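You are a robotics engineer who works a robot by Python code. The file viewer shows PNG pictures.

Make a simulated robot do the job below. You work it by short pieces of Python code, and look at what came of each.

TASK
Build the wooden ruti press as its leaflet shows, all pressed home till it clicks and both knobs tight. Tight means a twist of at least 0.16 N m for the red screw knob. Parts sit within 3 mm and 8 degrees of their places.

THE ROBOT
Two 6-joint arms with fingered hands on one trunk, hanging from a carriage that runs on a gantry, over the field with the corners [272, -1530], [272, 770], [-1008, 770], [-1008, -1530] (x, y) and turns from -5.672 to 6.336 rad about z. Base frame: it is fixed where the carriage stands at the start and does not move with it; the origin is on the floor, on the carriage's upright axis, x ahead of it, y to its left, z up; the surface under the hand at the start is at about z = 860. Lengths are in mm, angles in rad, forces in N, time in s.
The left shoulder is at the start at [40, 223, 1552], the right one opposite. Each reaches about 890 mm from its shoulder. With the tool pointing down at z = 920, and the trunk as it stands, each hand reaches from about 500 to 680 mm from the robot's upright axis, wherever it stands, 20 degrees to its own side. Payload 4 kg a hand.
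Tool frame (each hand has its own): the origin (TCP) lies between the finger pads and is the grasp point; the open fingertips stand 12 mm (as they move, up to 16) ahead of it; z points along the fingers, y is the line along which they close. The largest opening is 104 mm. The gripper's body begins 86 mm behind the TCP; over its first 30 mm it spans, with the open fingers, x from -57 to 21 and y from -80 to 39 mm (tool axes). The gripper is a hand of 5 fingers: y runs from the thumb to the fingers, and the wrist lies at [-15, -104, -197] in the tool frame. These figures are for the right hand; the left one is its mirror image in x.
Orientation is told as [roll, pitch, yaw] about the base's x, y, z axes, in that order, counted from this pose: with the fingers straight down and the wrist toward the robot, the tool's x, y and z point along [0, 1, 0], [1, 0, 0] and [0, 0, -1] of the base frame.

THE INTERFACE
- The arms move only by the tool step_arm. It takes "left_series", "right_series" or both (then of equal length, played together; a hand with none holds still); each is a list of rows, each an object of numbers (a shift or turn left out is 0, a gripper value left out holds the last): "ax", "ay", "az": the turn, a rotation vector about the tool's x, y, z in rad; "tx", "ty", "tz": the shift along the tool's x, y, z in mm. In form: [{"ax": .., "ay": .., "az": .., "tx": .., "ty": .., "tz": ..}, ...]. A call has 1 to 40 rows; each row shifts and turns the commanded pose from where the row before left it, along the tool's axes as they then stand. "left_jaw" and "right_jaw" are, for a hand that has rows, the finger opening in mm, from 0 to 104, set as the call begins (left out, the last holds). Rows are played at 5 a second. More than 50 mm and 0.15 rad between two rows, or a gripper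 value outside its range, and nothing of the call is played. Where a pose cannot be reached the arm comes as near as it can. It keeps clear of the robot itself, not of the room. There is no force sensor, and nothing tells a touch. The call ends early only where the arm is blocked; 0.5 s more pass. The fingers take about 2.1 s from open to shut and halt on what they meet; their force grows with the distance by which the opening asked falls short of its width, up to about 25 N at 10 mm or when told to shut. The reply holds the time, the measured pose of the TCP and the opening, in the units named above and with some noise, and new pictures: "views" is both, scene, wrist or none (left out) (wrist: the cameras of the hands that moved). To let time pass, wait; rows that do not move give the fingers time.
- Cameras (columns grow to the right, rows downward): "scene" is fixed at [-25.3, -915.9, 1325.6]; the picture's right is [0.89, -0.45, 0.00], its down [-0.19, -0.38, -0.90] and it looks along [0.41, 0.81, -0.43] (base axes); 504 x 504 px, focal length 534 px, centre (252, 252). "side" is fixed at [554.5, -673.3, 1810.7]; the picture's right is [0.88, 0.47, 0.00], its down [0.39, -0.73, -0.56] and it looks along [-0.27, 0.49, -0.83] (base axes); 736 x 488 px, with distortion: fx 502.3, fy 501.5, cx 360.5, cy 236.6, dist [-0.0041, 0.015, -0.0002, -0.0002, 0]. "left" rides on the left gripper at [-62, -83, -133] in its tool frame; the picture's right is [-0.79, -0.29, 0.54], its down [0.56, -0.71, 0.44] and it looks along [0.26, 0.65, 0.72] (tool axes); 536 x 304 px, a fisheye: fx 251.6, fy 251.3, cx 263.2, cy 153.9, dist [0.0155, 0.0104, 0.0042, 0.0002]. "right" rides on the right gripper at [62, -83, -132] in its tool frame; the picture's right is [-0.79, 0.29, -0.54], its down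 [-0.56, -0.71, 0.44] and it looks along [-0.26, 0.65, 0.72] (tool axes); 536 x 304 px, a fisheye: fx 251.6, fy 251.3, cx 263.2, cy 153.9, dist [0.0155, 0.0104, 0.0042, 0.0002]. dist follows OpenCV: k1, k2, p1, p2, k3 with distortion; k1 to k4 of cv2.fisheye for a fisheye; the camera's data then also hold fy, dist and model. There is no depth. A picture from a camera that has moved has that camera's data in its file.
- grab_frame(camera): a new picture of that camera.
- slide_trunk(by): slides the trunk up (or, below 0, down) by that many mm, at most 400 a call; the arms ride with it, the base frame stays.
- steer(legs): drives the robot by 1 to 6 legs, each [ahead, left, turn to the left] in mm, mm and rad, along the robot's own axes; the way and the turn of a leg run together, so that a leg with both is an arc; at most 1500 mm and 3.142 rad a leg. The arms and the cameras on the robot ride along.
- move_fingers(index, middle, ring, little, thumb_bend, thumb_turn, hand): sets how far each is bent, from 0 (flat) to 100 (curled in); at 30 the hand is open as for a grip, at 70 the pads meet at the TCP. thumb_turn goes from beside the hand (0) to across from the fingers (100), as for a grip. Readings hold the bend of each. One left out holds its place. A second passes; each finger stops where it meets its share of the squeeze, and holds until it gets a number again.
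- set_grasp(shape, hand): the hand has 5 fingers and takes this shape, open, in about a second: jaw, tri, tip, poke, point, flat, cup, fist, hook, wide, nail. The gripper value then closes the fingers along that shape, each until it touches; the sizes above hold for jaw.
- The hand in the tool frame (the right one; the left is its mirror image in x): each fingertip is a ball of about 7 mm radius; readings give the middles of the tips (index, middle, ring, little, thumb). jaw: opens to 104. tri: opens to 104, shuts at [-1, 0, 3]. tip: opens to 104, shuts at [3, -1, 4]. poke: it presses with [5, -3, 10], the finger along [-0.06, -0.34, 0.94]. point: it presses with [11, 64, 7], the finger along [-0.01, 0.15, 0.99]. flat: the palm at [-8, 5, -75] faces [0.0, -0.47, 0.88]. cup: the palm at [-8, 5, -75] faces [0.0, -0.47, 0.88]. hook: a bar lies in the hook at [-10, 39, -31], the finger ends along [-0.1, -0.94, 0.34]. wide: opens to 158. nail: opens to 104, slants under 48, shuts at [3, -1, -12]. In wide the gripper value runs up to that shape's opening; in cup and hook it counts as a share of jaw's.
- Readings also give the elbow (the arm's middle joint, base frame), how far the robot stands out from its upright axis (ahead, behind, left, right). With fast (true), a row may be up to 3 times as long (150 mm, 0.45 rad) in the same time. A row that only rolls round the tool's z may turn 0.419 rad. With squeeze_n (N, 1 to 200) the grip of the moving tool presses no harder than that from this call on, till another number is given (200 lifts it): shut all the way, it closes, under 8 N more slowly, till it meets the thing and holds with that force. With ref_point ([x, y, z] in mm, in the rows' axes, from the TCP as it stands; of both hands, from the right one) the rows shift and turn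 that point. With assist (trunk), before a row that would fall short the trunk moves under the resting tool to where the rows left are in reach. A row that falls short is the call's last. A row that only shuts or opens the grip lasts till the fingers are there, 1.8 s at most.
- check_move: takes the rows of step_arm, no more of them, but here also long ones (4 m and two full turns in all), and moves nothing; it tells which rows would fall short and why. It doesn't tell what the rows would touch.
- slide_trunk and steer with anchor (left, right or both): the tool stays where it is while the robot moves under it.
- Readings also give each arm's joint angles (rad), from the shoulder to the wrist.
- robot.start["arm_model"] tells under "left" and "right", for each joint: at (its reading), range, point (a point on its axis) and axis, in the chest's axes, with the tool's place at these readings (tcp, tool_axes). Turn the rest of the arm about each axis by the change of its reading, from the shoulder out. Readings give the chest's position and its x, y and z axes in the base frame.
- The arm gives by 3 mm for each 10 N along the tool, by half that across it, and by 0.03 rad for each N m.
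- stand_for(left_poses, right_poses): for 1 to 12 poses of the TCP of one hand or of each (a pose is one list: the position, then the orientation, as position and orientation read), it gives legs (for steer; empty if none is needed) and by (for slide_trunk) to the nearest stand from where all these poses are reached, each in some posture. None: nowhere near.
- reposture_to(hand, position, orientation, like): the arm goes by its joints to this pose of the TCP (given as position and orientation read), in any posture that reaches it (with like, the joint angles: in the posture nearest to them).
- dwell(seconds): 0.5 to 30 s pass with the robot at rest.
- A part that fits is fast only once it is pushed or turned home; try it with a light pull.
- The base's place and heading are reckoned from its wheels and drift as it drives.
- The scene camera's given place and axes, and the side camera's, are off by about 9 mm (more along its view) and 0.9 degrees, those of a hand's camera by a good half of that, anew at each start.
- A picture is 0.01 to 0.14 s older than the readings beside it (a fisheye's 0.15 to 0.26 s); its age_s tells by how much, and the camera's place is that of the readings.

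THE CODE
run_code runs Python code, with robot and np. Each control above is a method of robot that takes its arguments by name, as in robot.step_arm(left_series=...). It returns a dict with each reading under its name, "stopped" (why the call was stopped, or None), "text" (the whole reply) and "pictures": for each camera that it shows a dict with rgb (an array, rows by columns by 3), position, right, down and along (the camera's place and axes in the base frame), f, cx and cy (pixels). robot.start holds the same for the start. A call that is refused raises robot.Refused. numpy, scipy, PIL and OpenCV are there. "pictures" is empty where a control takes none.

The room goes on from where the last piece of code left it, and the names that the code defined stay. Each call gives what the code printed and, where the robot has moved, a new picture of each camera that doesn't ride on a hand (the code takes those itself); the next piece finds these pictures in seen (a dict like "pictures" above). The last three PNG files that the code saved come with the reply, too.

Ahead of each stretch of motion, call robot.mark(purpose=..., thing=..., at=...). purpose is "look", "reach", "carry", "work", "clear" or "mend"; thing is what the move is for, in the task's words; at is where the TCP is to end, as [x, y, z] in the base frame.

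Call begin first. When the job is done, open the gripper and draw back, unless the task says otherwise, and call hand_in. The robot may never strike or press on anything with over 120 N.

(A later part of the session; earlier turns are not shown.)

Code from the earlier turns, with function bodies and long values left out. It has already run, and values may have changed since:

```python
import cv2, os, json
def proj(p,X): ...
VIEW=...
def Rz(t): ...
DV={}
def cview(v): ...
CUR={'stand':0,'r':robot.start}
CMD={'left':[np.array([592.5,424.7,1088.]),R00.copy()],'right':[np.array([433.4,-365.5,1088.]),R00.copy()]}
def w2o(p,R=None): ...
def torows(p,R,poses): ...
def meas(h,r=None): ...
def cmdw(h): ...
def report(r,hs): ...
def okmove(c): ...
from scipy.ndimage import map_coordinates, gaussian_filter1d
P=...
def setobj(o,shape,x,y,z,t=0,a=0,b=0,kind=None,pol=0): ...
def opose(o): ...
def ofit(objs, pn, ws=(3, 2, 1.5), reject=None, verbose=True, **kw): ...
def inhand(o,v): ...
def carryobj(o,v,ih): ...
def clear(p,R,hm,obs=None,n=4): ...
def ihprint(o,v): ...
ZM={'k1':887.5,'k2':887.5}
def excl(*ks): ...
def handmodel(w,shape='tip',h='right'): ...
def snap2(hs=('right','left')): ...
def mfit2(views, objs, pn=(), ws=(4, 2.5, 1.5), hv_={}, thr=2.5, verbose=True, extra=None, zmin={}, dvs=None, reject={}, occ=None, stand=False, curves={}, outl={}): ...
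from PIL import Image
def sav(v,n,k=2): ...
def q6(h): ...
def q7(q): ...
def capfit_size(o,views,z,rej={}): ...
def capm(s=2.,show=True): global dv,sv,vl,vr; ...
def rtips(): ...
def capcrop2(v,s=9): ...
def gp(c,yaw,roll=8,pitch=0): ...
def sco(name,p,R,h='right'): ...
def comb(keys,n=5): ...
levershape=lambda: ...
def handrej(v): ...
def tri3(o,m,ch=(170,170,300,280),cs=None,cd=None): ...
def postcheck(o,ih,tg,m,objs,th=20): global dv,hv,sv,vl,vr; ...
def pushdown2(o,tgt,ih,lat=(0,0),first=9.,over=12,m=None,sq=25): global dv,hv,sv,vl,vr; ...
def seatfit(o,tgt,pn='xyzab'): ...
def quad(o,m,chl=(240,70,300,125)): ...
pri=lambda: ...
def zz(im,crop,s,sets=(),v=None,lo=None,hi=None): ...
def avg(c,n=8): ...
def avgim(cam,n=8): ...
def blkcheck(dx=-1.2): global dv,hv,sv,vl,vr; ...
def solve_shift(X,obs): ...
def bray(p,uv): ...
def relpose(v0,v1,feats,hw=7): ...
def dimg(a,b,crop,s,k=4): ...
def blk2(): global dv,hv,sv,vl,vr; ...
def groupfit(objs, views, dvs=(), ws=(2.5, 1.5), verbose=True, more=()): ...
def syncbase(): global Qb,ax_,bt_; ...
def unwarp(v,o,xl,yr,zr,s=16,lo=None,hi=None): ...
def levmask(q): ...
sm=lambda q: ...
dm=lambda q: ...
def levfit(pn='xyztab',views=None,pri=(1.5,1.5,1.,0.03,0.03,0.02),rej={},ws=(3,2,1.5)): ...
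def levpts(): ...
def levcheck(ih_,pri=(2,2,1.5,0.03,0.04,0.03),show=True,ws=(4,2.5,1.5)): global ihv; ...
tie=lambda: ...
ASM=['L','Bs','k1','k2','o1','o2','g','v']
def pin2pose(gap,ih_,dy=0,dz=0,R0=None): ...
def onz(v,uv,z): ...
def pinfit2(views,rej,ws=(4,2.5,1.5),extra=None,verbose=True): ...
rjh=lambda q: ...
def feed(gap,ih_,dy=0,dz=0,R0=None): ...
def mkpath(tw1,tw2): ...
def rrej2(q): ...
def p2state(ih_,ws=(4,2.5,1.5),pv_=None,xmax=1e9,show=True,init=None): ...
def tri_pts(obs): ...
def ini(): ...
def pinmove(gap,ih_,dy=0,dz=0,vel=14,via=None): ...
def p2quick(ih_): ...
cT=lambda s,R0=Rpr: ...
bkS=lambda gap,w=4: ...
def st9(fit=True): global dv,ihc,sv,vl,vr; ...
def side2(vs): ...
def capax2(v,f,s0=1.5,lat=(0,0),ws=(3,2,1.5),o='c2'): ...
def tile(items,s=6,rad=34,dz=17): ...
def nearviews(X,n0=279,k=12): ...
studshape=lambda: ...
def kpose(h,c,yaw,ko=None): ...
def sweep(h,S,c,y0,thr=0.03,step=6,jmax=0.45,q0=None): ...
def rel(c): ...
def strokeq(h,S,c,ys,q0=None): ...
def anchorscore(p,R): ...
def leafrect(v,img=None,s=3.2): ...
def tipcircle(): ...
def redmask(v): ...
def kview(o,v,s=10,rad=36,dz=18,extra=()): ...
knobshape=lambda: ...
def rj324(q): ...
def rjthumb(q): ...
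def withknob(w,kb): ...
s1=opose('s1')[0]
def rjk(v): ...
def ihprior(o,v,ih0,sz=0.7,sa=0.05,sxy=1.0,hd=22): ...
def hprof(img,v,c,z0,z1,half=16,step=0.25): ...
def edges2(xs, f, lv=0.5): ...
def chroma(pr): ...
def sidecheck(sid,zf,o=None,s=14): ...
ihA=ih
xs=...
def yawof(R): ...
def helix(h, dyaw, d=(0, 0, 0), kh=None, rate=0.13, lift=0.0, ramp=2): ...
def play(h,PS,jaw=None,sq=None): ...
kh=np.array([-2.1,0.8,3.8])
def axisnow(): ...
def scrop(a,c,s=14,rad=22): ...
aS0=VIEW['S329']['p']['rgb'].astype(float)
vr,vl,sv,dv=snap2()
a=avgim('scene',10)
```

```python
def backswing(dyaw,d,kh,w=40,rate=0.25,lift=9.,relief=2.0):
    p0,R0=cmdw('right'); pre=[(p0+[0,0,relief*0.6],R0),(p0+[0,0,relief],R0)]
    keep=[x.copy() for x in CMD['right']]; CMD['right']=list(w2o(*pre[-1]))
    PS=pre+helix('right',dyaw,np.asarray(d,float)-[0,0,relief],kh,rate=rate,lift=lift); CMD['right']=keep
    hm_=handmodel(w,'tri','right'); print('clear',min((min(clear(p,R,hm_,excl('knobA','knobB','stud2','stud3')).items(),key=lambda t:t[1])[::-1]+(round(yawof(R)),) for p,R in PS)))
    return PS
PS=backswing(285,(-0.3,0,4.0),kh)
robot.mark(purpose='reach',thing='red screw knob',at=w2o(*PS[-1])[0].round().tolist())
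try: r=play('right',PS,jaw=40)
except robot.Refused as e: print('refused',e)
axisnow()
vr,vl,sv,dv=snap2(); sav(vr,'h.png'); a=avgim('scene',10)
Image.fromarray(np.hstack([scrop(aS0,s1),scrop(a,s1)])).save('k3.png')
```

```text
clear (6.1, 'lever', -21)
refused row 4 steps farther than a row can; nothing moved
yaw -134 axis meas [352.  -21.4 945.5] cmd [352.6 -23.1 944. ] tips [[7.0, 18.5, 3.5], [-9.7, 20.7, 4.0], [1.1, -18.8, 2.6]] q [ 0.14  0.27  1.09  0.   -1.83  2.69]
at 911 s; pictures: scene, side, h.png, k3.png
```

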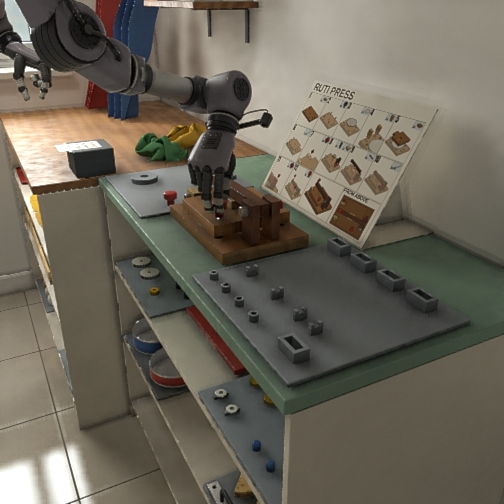

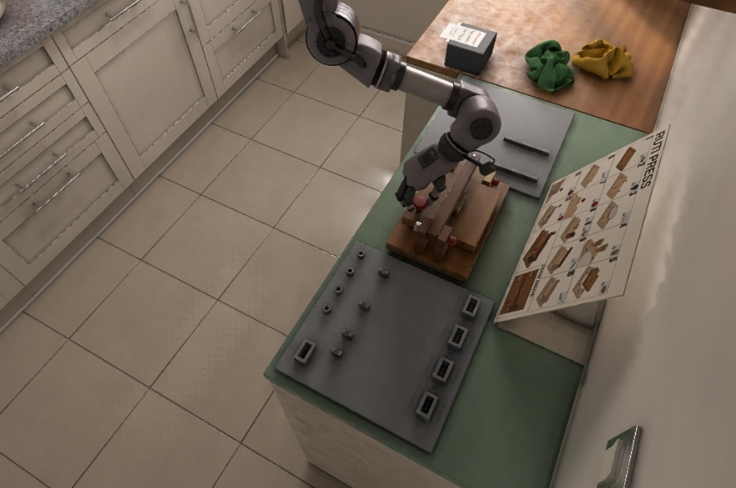

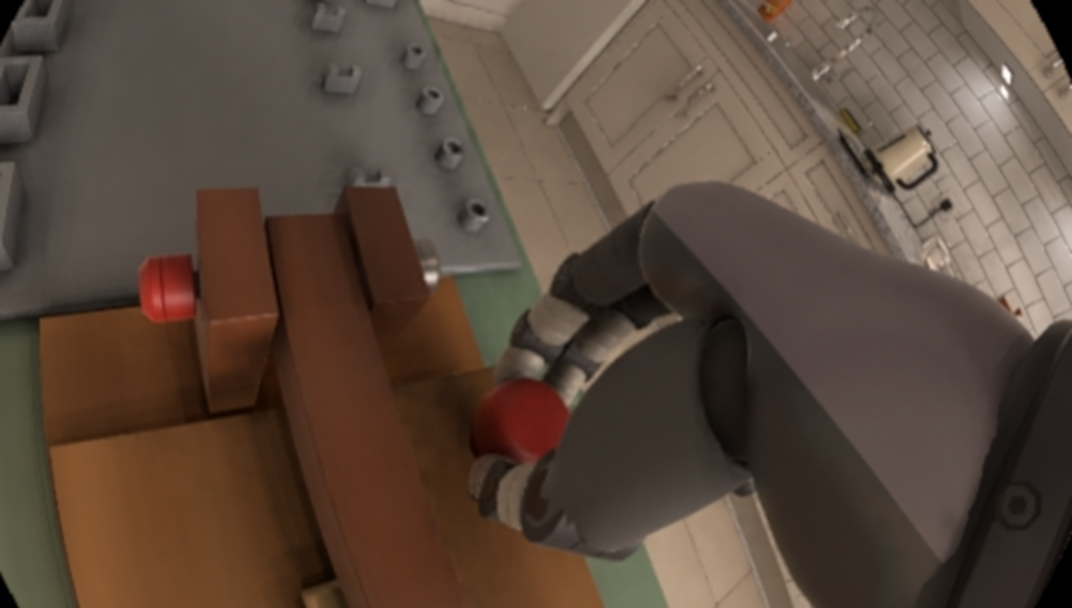

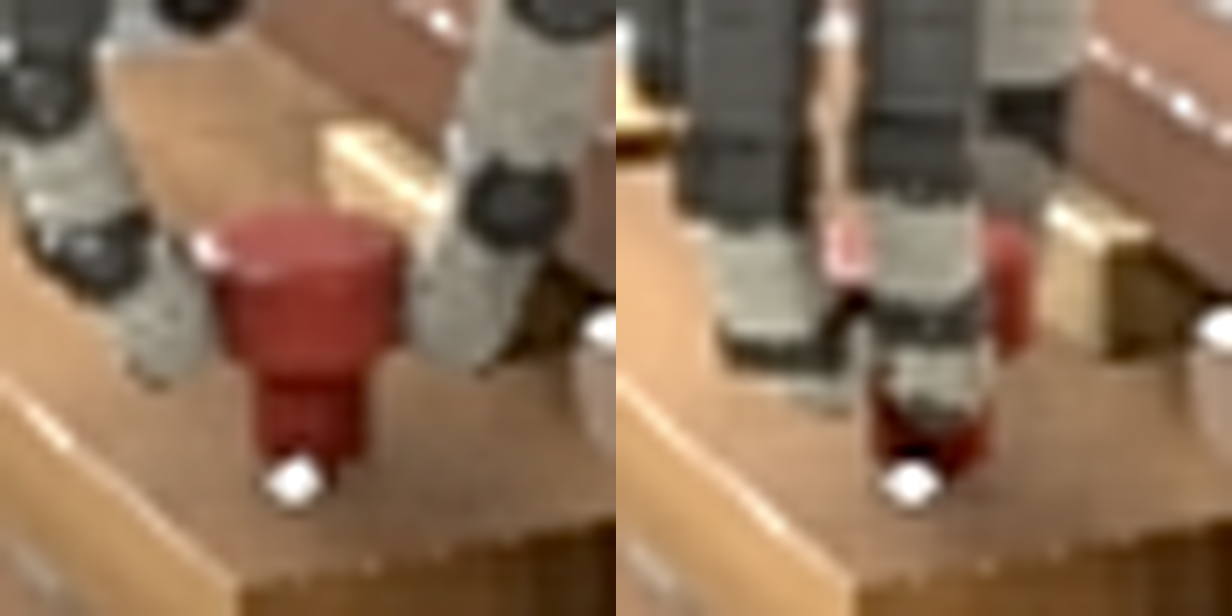

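```python
_torows=torows
def torows(p,R,poses): return [{k:(0.0 if abs(x)<1e-6 else x) for k,x in r_.items()} for r_ in _torows(p,R,poses)]
def backswing(dyaw,d,kh,w=40,rate=0.28,lift=7.,relief=2.0,kh1=None):
    p0,R0=cmdw('right'); c=p0+R0@kh; c1_=c+np.asarray(d,float); a_=np.radians(dyaw); kh1=kh if kh1 is None else kh1
    top=np.r_[c1_[:2],c1_[2]+kh[2]+lift]
    PS=[(p0+[0,0,relief*0.6],R0),(p0+[0,0,relief],R0)]; pa=PS[-1][0]
    PS+=[(pa+0.45*(top-pa),Rz(0.05)@R0),(top,Rz(0.19)@R0)]
    n=int(np.ceil((a_-0.38)/rate))+1; w_=np.ones(n); w_[[0,-1]]=0.75; f=np.cumsum(w_)/w_.sum()
    PS+=[(top,Rz(0.19+(a_-0.38)*x)@R0) for x in f]
    R1=Rz(a_)@R0; p1=c1_-R1@kh1
    PS+=[(top+0.55*(p1-top),Rz(a_-0.05)@R0),(p1,R1)]
    hm_=handmodel(w,'tri','right'); print(len(PS),'rows; clear',min((min(clear(p,R,hm_,excl('knobA','knobB','stud2','stud3')).items(),key=lambda t:t[1])[::-1]+(round(yawof(R)),) for p,R in PS)))
    return PS
PS=backswing(288,(-0.3,0,4.0),kh)
robot.mark(purpose='reach',thing='red screw knob',at=w2o(*PS[-1])[0].round().tolist())
try: r=play('right',PS,jaw=40)
except robot.Refused as e: print('refused',e)
axisnow()
vr,vl,sv,dv=snap2(); sav(vr,'h.png'); a=avgim('scene',10)
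Image.fromarray(np.hstack([scrop(aS0,s1),scrop(a,s1)])).save('k3.png')
```

```text
24 rows; clear (5.7, 'lever', 24)
r t=916.2 pos [350.8 -25.1 950.8] err [-1.3  0.3 -1. ] roterr [-0.16  0.25  0.14] w 40.8 chest 1579
yaw 153 axis meas [351.  -22.8 947. ] cmd [352.3 -23.1 948. ] tips [[8.8, 26.7, 3.9], [-9.9, 26.5, 4.0], [1.5, -27.8, 2.9]] q [ 0.19  0.52  0.99  0.92 -1.78 -2.52]
at 916 s; pictures: scene, side, h.png, k3.png
```

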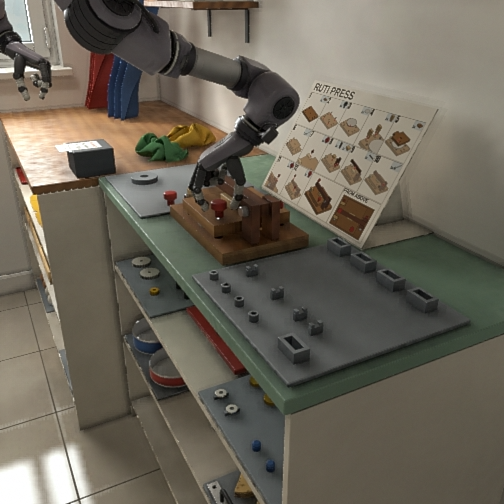

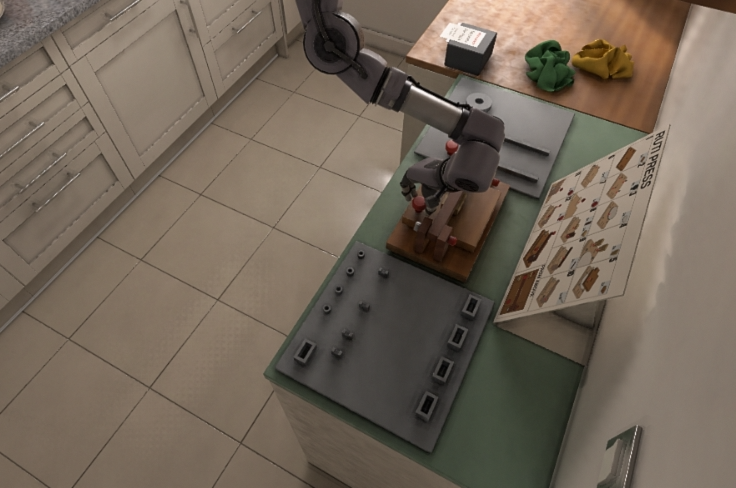

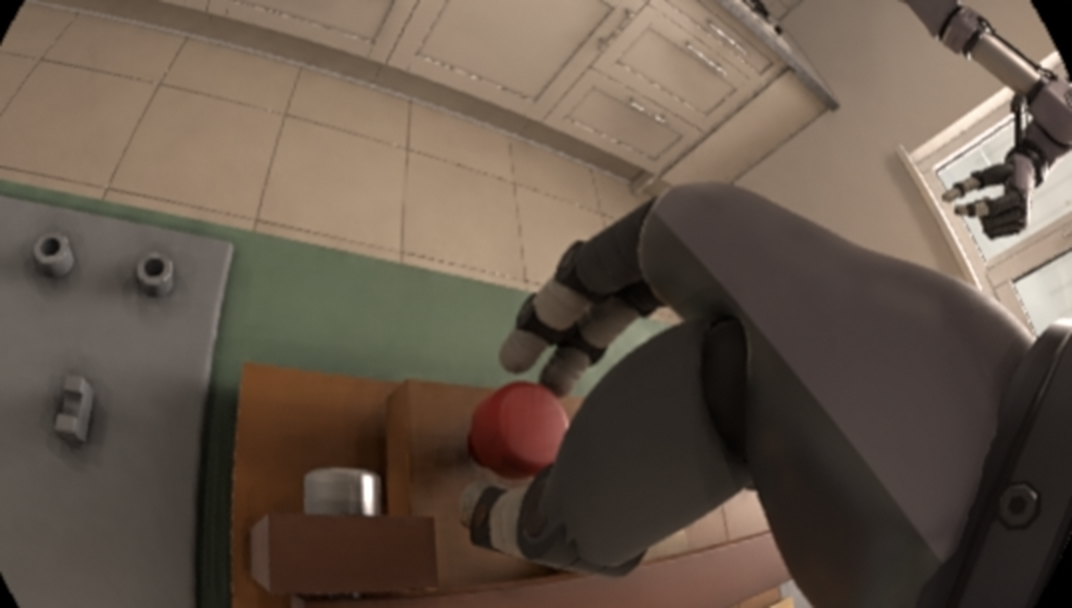

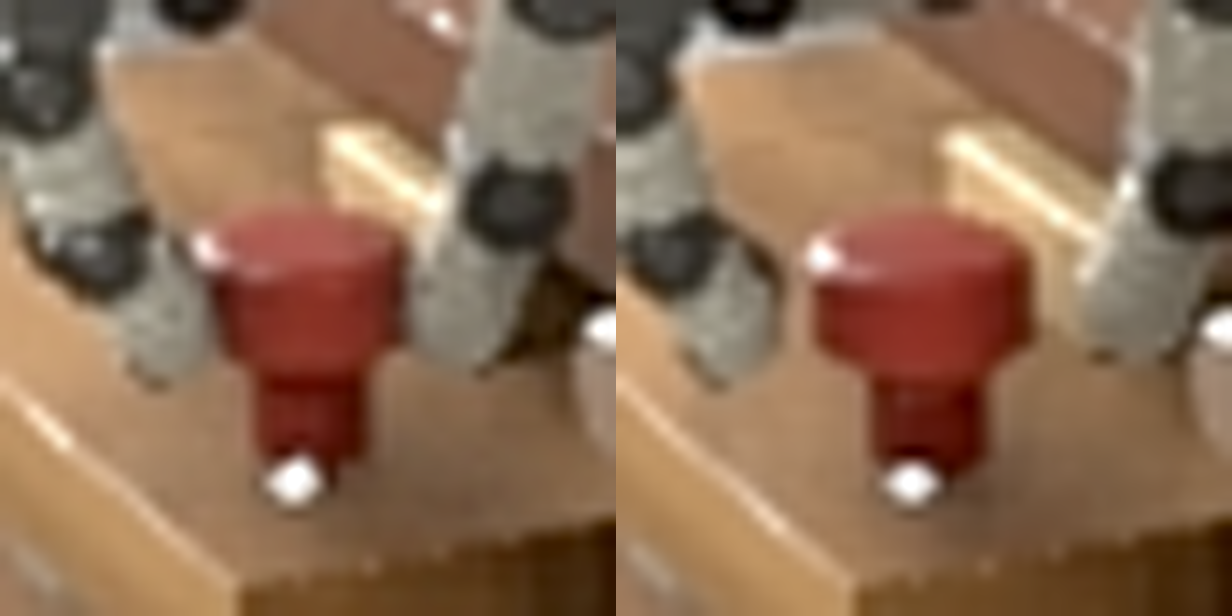

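```python
def kheight(img,c,v='S329',zc=34.):
    # height of the far top rim, the near lower rim of the head and the stud's glint, along the upright through c
    p=cview(v); d=c-p['position']; u=np.array([d[1],-d[0],0]); u/=np.linalg.norm(u)
    zs=np.arange(-8,50,0.2); xs=np.linspace(-5,3,9); X=c+xs[:,None,None]*u+zs[None,:,None]*np.array([0,0,1.]); U=proj(p,X).astype(np.float32)
    pr=cv2.remap(img.astype(np.float32),U[...,0],U[...,1],cv2.INTER_CUBIC).mean(0); g_=pr[:,1]
    k=(zs>zc-1)&(zs<zc+14); dg=np.gradient(gaussian_filter1d(g_,3))*k; i=dg.argmax(); w_=np.clip(dg[i-10:i+11],0,None); top=(w_*zs[i-10:i+11]).sum()/w_.sum()
    gl=np.clip(pr[(zs>-4)&(zs<10),2]-np.median(pr[(zs>7)&(zs<10),2]),0,None).sum()*0.2
    return round(top,2),round(gl)
for v in('S327','S328','S329','S330','S331','S333'): print(v,kheight(VIEW[v]['p']['rgb'],s1,zc={'S327':44,'S328':38}.get(v,35)))
print(sv,kheight(a,s1,zc=35))
```

```text
S327 (np.float64(43.6), 165)
S328 (np.float64(43.72), 731)
S329 (np.float64(40.18), 455)
S330 (np.float64(36.78), 477)
S331 (np.float64(46.64), 383)
S333 (np.float64(39.97), 415)
S333 (np.float64(39.96), 415)
at 916 s; pictures: none, as the robot has not moved
```

```python
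def stroke(dyaw,d,sq,rate=0.145):
    PS=[tuple(cmdw('right'))]+helix('right',dyaw,d,kh,rate=rate)
    robot.mark(purpose='work',thing='red screw knob',at=w2o(*PS[-1])[0].round().tolist())
    r=play('right',PS,jaw=0,sq=sq); axisnow(); return r
aS1=a
r=stroke(-291,(0,0,-1.2),12)
vr,vl,sv,dv=snap2(); a=avgim('scene',10); print(kheight(a,s1,zc=35))
Image.fromarray(np.hstack([scrop(VIEW['S331']['p']['rgb'],s1),scrop(a,s1)])).save('k3.png')
Image.fromarray(np.hstack([zz(VIEW[v]['p']['rgb'],(215,160,305,270),7) for v in('R331',vr)])).save('k2.png')
```

```text
r t=925.0 pos [351.8 -22.4 950.7] err [-2.5  1.8  0.1] roterr [-0.27  0.26  0.25] w 22.0 chest 1579
yaw -137 axis meas [349.8 -21.4 946.9] cmd [352.3 -23.1 946.8] tips [[6.7, 18.3, 4.5], [-10.2, 20.1, 4.8], [-0.3, -18.6, 2.5]] q [ 0.15  0.28  1.09  0.04 -1.86  2.73]
(np.float64(48.41), 115)
at 925 s; pictures: scene, side, k3.png, k2.png
```

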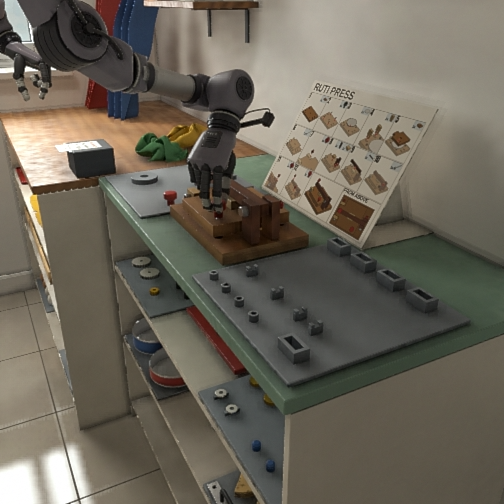

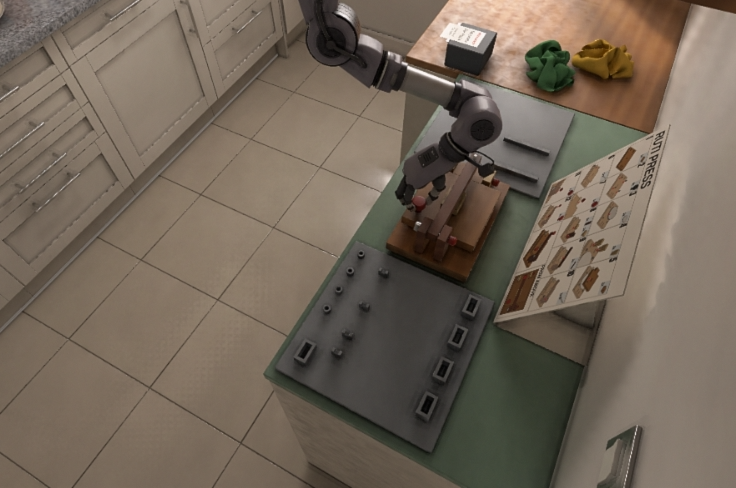

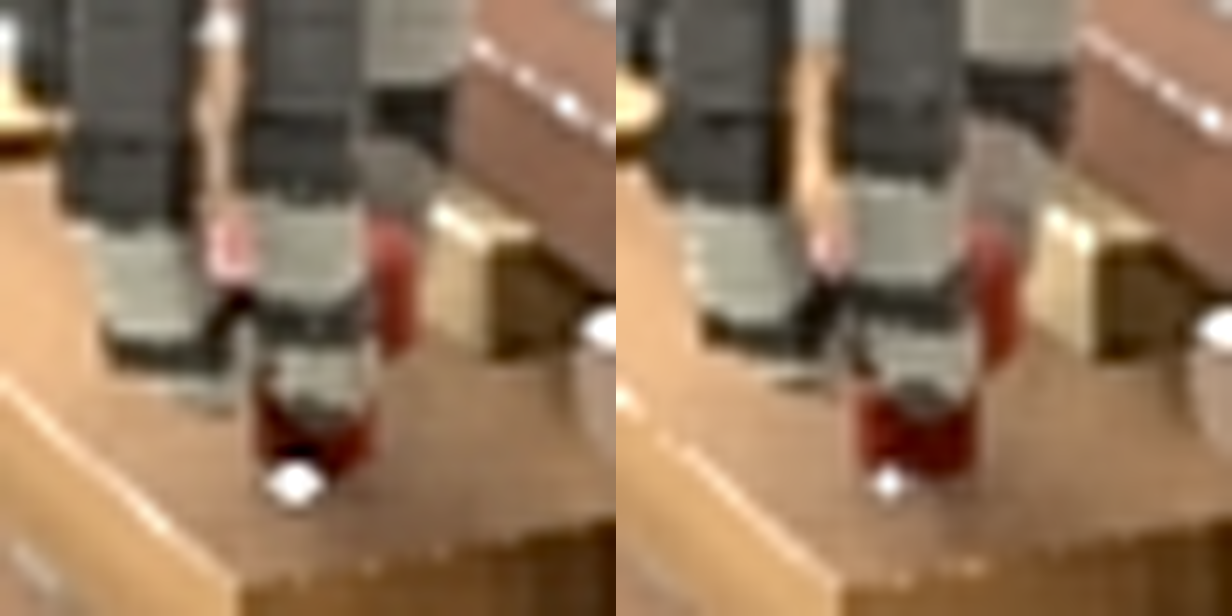

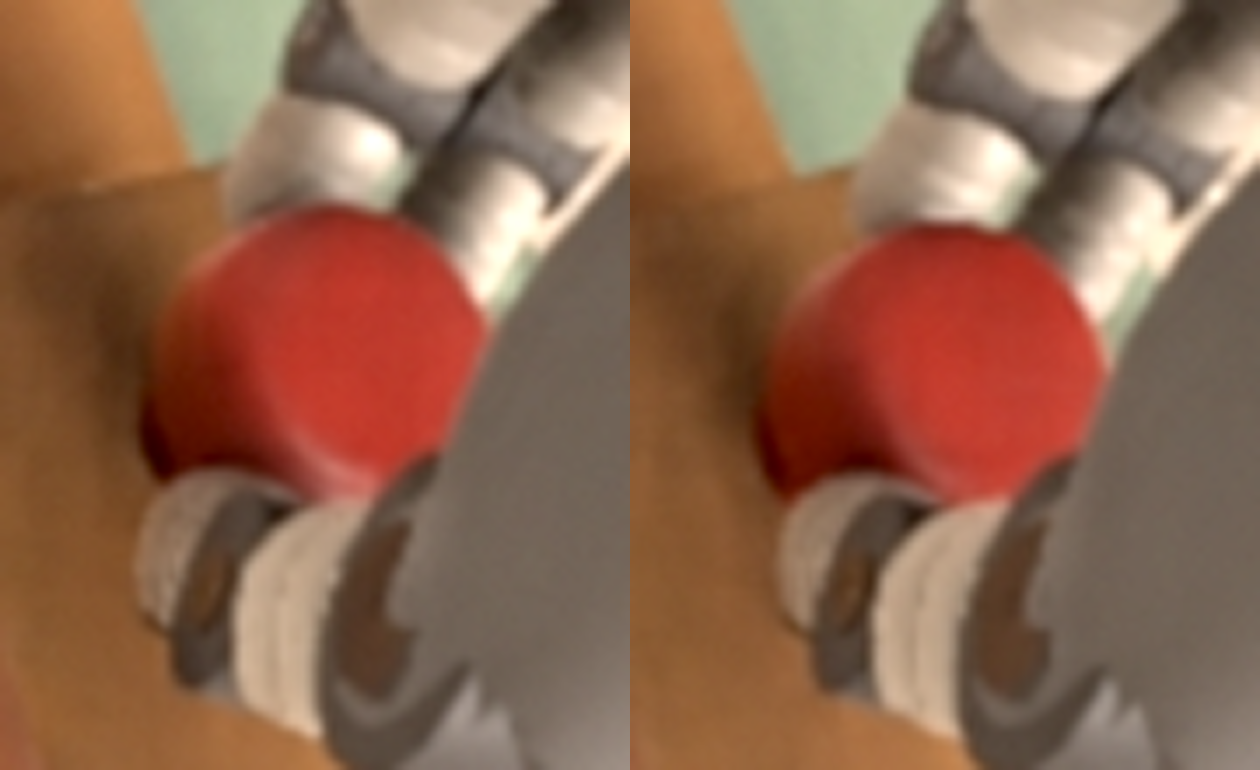

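```python
def regshift(v0,v1,regs):
    o={}
    for k,c_ in regs.items():
        A_=VIEW[v0]['p']['rgb'].astype(np.float32).mean(2)[c_[1]:c_[3],c_[0]:c_[2]]; B_=VIEW[v1]['p']['rgb'].astype(np.float32).mean(2)[c_[1]:c_[3],c_[0]:c_[2]]
        try: _,Wm=cv2.findTransformECC(A_,B_,np.eye(2,3,dtype=np.float32),cv2.MOTION_TRANSLATION,(3,100,1e-5),None,1); o[k]=[round(float(x),2) for x in Wm[:,2]]
        except Exception as e: o[k]=None
    return o
RS={'base near':(205,243,250,266),'base right':(285,228,312,252),'base far':(166,204,182,220),'posts':(245,205,280,245),'lid near':(204,222,232,238),'lid right':(280,207,294,222),'lid far':(179,196,190,214)}
for v in('S329','S331','S333',sv): print(v,regshift('S326',v,RS))
ims=[zz(VIEW[m]['p']['rgb'],(160,170,320,275),6) for m in('S331',sv)]; Image.fromarray(np.vstack(ims)).save('k.png')
```

```text
S329 {'base near': [-0.0, 0.02], 'base right': [-0.01, -0.02], 'base far': [0.03, -0.0], 'posts': [-0.0, 0.04], 'lid near': [-1.04, 0.21], 'lid right': [-0.4, 0.24], 'lid far': [-0.14, -0.1]}
S331 {'base near': [0.07, -0.02], 'base right': [-0.01, -0.06], 'base far': [0.02, -0.03], 'posts': [-0.01, 0.06], 'lid near': [-1.02, 0.26], 'lid right': [-0.38, 0.22], 'lid far': [-0.15, -0.08]}
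S333 {'base near': [0.06, -0.01], 'base right': [0.0, -0.05], 'base far': [0.01, -0.03], 'posts': [-0.05, 0.08], 'lid near': [-0.96, 0.31], 'lid right': [-0.38, 0.22], 'lid far': [-0.13, -0.11]}
S334 {'base near': [-0.07, 0.01], 'base right': [-0.05, -0.06], 'base far': [0.01, -0.0], 'posts': [-0.06, 0.07], 'lid near': [-1.93, 0.42], 'lid right': [-0.82, 0.41], 'lid far': [-0.3, -0.18]}
at 925 s; pictures: k.png
```

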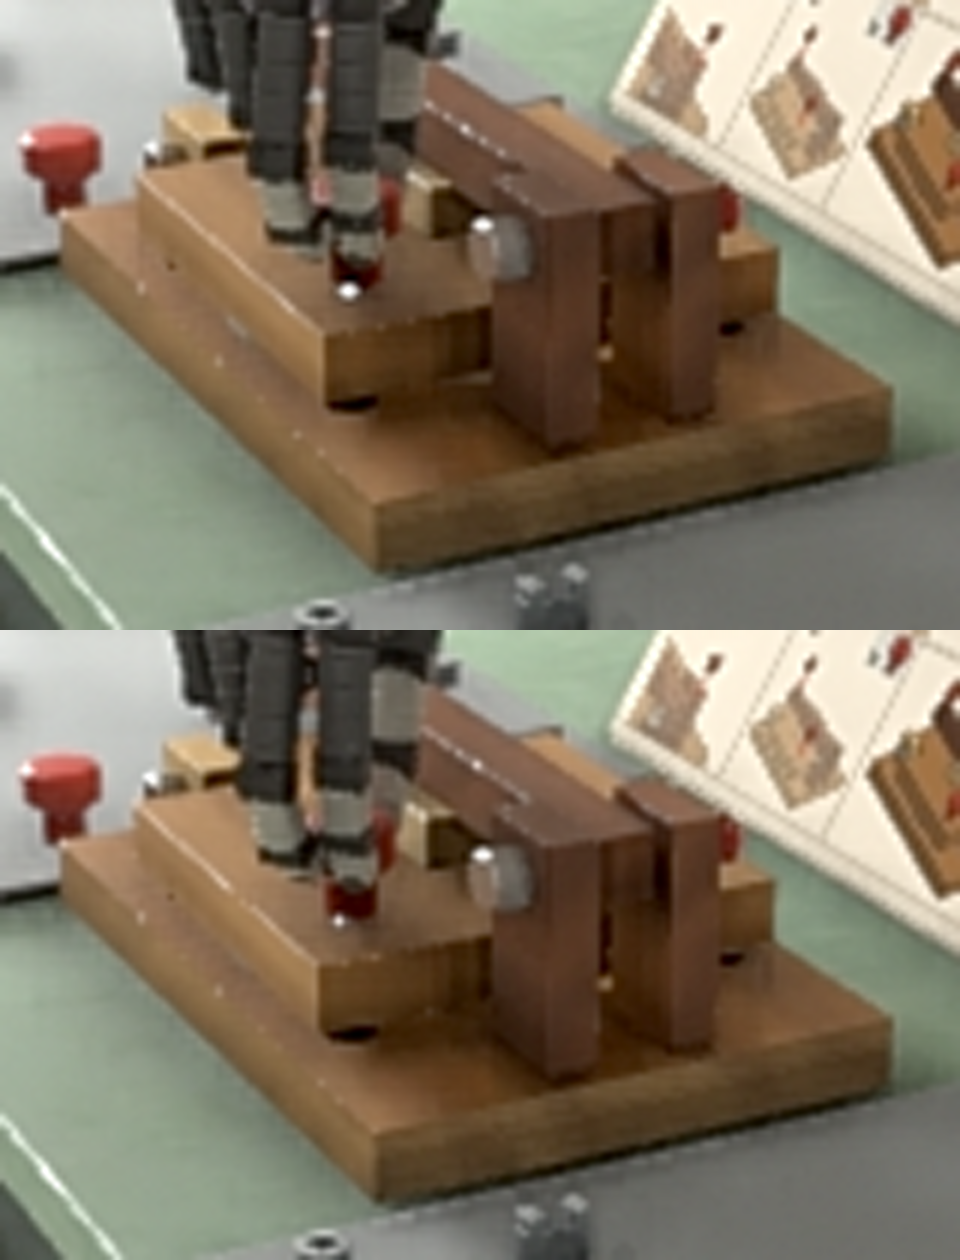

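```python
PS=backswing(291,(-1.4,0,0.3),kh,relief=0.8)
robot.mark(purpose='reach',thing='red screw knob',at=w2o(*PS[-1])[0].round().tolist())
r=play('right',PS,jaw=40); axisnow()
vEnd2=vr
vr,vl,sv,dv=snap2(); a=avgim('scene',10); print(kheight(a,s1,zc=33),regshift('S326',sv,RS))
Image.fromarray(np.hstack([scrop(aS1,s1),scrop(a,s1)])).save('k3.png')
def lidfit(vs):
    for v in vs: DV.setdefault(v,np.zeros(6))
    mfit2(vs,ASM[:6]+['v'],['L.x','L.y','L.t'],ws=(4,2.5,1.5),hv_={'right':vr,'left':vl},zmin=ZM,stand=False,reject={v:rjk(v) for v in vs},outl={},extra=None,verbose=True,curves={})
    c,Q_=opose('L'); b,Q2=opose('Bs'); sx=c+Q_@[-59.6,-54.9,0]; print('lid in base',((c-b)@Q2).round(1),'turn %.4f'%(P['L.t']-P['Bs.t']),'hinge',((c+Q_@[0,114,0]-b)@Q2).round(1),'stud',sx.round(1)); return sx
sx=lidfit([vEnd2,vr])
setobj('A',knobshape,sx[0],sx[1],921.5)
ofit({'A':[vr]},['A.x','A.y','A.z'],ws=(3,2,1.5),reject={vr:lambda q:q[0]>284-(q[1]-200)*0.42},extra=lambda:(opose('A')[0]-sx)[:2]/0.3); ihprint('A',vr)
Image.fromarray(kview('A',vr,s=9,rad=42,dz=14)).save('k2.png')
```

```text
24 rows; clear (6.7, 'lever', 23)
r t=931.3 pos [349.  -22.7 951. ] err [-1.7  2.7  0.1] roterr [-0.08  0.4   0.26] w 39.5 chest 1579
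yaw 154 axis meas [349.2 -20.4 947.2] cmd [350.9 -23.1 947.1] tips [[7.4, 27.3, 5.1], [-10.3, 27.8, 3.7], [-0.1, -27.5, 3.0]] q [ 0.18  0.52  1.    0.92 -1.78 -2.52]
(np.float64(38.25), 112) {'base near': [-0.09, 0.05], 'base right': [-0.01, -0.03], 'base far': [0.0, -0.01], 'posts': [-0.02, 0.1], 'lid near': [-1.92, 0.38], 'lid right': [-0.9, 0.37], 'lid far': [-0.33, -0.2]}
n 908 med px 0.21 L.x=408.4(0.074) L.y=32.3(0.049) L.t=-0.00231(0.00076)
{'L@R334': 78, 'Bs@R334': 94, 'o2@R334': 123, 'v@R334': 112, 'L@R335': 93, 'Bs@R335': 137, 'o1@R335': 90, 'v@R335': 166} {'R334': [-1.9, -0.9, 0.8], 'R335': [-1.7, -0.5, -0.7]}
lid in base [-0.8  1.2 31.8] turn -0.0100 hinge [  0.3 115.2  31.7] stud [348.6 -22.5 919.4]
n 62 med px 0.24 A.x=347.7(0.12) A.y=-22.7(0.19) A.z=921.2(0.33)
{'A@R335': 57}
in hand [-1.2 -0.  29.1] pose [347.7 -22.7 921.2] [0. 0. 0.]
at 931 s; pictures: scene, side, k3.png, k2.png
```

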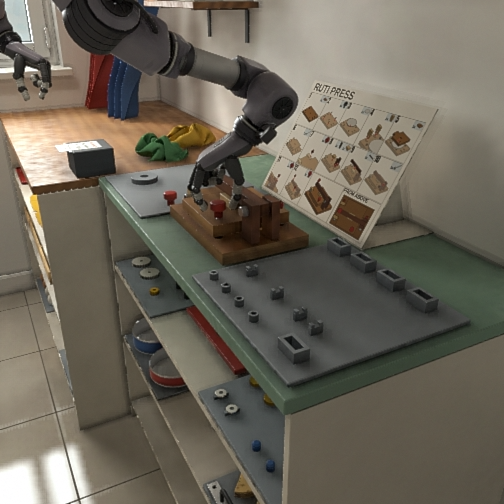

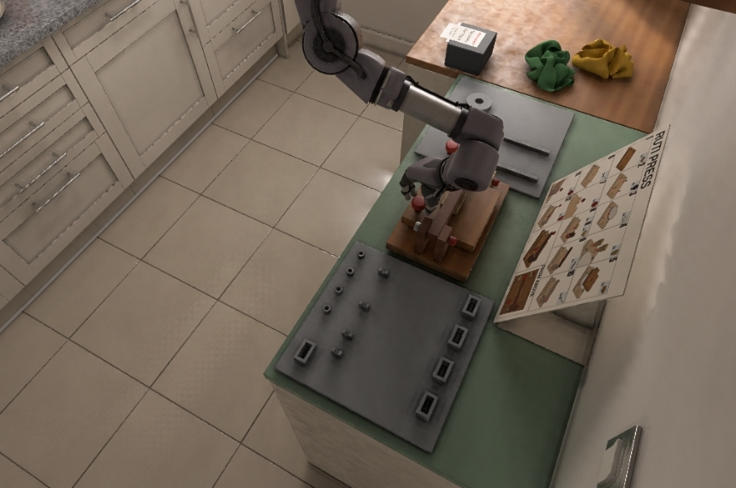

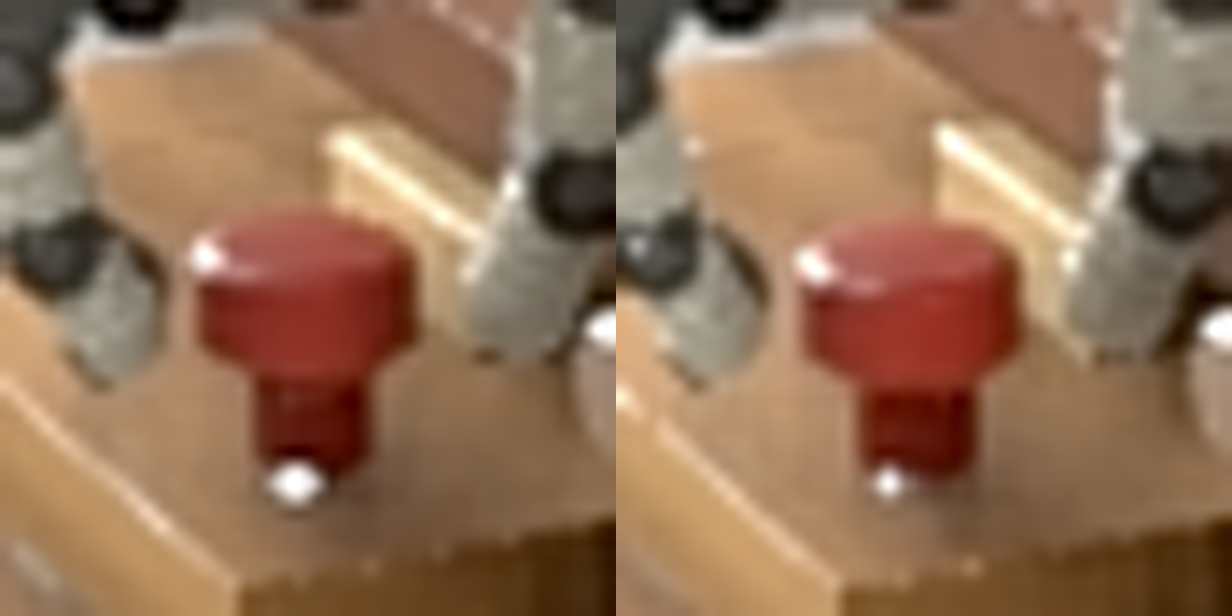

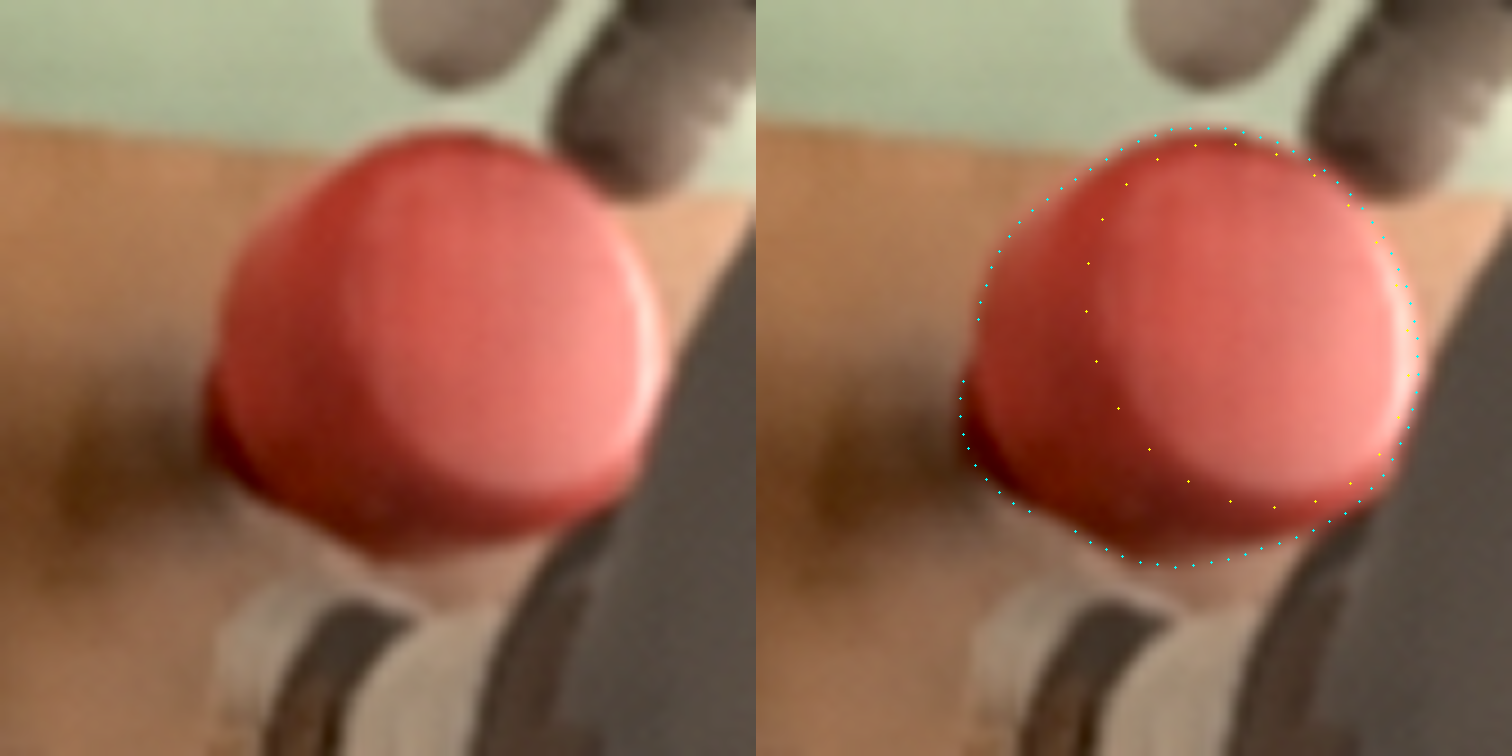

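```python
def stroke(dyaw,d,sq,kh,pre=(0,0,0),rate=0.145):
    keep=[x.copy() for x in CMD['right']]; p0,R0=cmdw('right'); PS=[]
    if np.any(pre): PS=[(p0+pre,R0)]; CMD['right']=list(w2o(*PS[0]))
    PS+=[tuple(cmdw('right'))]+helix('right',dyaw,d,kh,rate=rate); CMD['right']=keep
    robot.mark(purpose='work',thing='red screw knob',at=w2o(*PS[-1])[0].round().tolist())
    r=play('right',PS,jaw=0,sq=sq); axisnow(); return r
aS2=a; kh=np.array([-1.5,0.3,3.8])
r=stroke(-291,(2.6,0.8,-1.5),16,kh,pre=np.array([0,0,-1.3]))
vr,vl,sv,dv=snap2(); a=avgim('scene',10); print(kheight(a,s1,zc=32),regshift('S326',sv,RS))
Image.fromarray(np.hstack([scrop(VIEW['S334']['p']['rgb'],s1),scrop(a,s1)])).save('k3.png')
Image.fromarray(np.hstack([zz(VIEW[v]['p']['rgb'],(215,160,305,270),7) for v in('R334',vr)])).save('k2.png')
```

```text
r t=939.5 pos [353.3 -23.6 950.1] err [-1.6  0.5  2. ] roterr [-0.43  0.35  0.65] w 21.4 chest 1579
yaw -137 axis meas [352.  -22.7 946.3] cmd [353.7 -23.1 944.3] tips [[7.6, 17.1, 4.2], [-10.2, 17.8, 4.1], [-1.2, -19.8, 3.4]] q [ 0.15  0.28  1.08  0.03 -1.85  2.73]
(np.float64(31.35), 75) {'base near': [-0.01, 0.02], 'base right': [-0.02, -0.06], 'base far': [0.01, -0.01], 'posts': [-0.03, 0.03], 'lid near': [-1.0, 0.38], 'lid right': [-0.44, 0.12], 'lid far': [-0.18, -0.14]}
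at 940 s; pictures: scene, side, k3.png, k2.png
```

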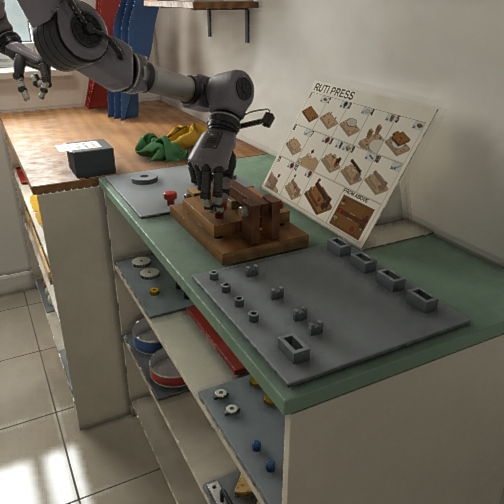

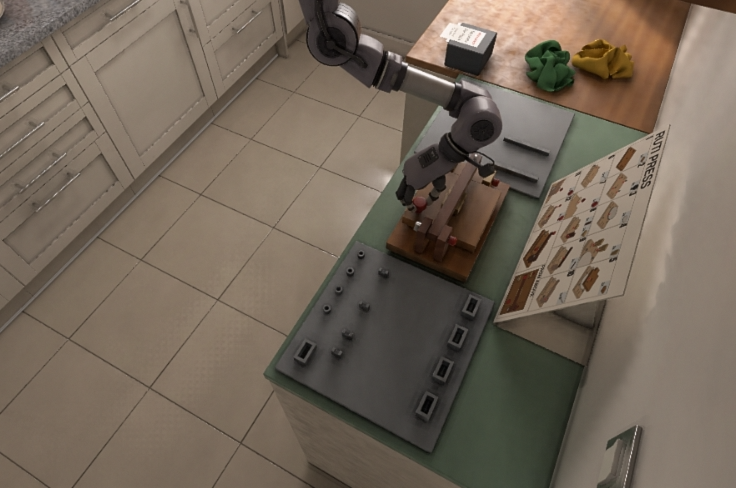

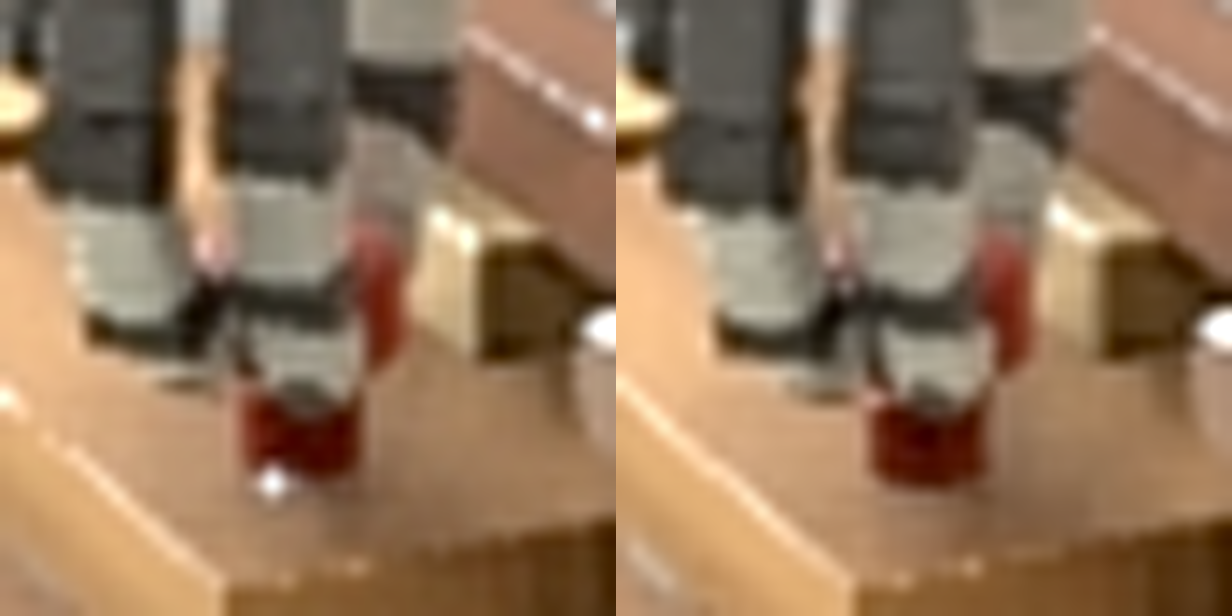

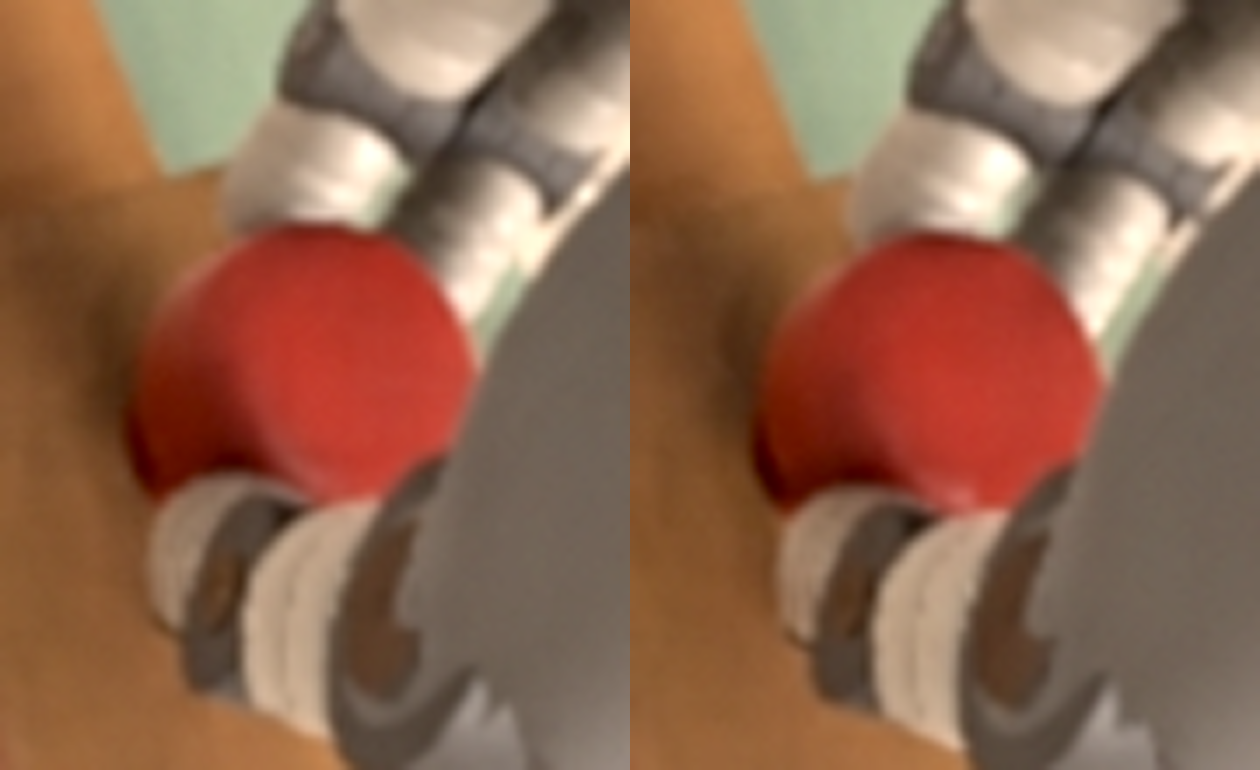

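```python
print(CUR['r']['right_bend'])
PS=backswing(110,(-0.8,0,1.6),kh,relief=1.8,lift=0.)
robot.mark(purpose='reach',thing='red screw knob',at=w2o(*PS[-1])[0].round().tolist())
r=play('right',PS,jaw=40); axisnow()
vEnd3=vr
vr,vl,sv,dv=snap2(); a=avgim('scene',10); print(kheight(a,s1,zc=31),regshift('S326',sv,RS))
Image.fromarray(np.hstack([scrop(aS2,s1),scrop(a,s1)])).save('k3.png')
sx=lidfit([vEnd3,vr])
setobj('A',knobshape,sx[0],sx[1],920)
ofit({'A':[vr]},['A.x','A.y','A.z'],ws=(3,2,1.5),reject={vr:lambda q:q[0]>284-(q[1]-200)*0.42},extra=lambda:(opose('A')[0]-sx)[:2]/0.3); ihprint('A',vr)
Image.fromarray(kview('A',vr,s=9,rad=42,dz=14)).save('k2.png')
```

```text
[63.0, 61.0, 100.0, 100.0, 61.0, 100.0]
13 rows; clear (3.2, 'lever', -28)
r t=942.5 pos [351.8 -20.6 950.2] err [-1.6  1.1  0.5] roterr [-0.17  0.11  0.26] w 40.6 chest 1579
yaw -27 axis meas [351.3 -22.1 946.4] cmd [352.9 -23.1 945.9] tips [[8.0, 26.8, 4.0], [-10.5, 28.2, 3.7], [0.3, -27.8, 3.2]] q [-0.39  0.31  1.54 -0.37 -0.87  1.31]
(np.float64(37.92), 86) {'base near': [-0.05, 0.01], 'base right': [-0.02, -0.04], 'base far': [0.0, -0.03], 'posts': [-0.09, 0.07], 'lid near': [-0.81, 0.54], 'lid right': [-0.37, 0.11], 'lid far': [-0.12, -0.08]}
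n 1393 med px 0.31 L.x=408.4(0.032) L.y=32.2(0.053) L.t=0.00447(0.00051)
{'L@R336': 93, 'Bs@R336': 96, 'o1@R336': 85, 'o2@R336': 145, 'v@R336': 140, 'L@R337': 336, 'Bs@R337': 246, 'k1@R337': 23, 'k2@R337': 38, 'o2@R337': 9, 'v@R337': 167} {'R336': [-3.2, -0.8, -1.1], 'R337': [-1.5, -1.1, -2.6]}
lid in base [-0.9  1.1 31.8] turn -0.0033 hinge [ -0.5 115.1  31.7] stud [349.  -23.  919.4]
n 63 med px 0.25 A.x=349.4(0.12) A.y=-22.1(0.19) A.z=920.2(0.34)
{'A@R337': 58}
in hand [-1.4 -0.2 29.5] pose [349.4 -22.1 920.2] [0. 0. 0.]
at 943 s; pictures: scene, side, k3.png, k2.png
```

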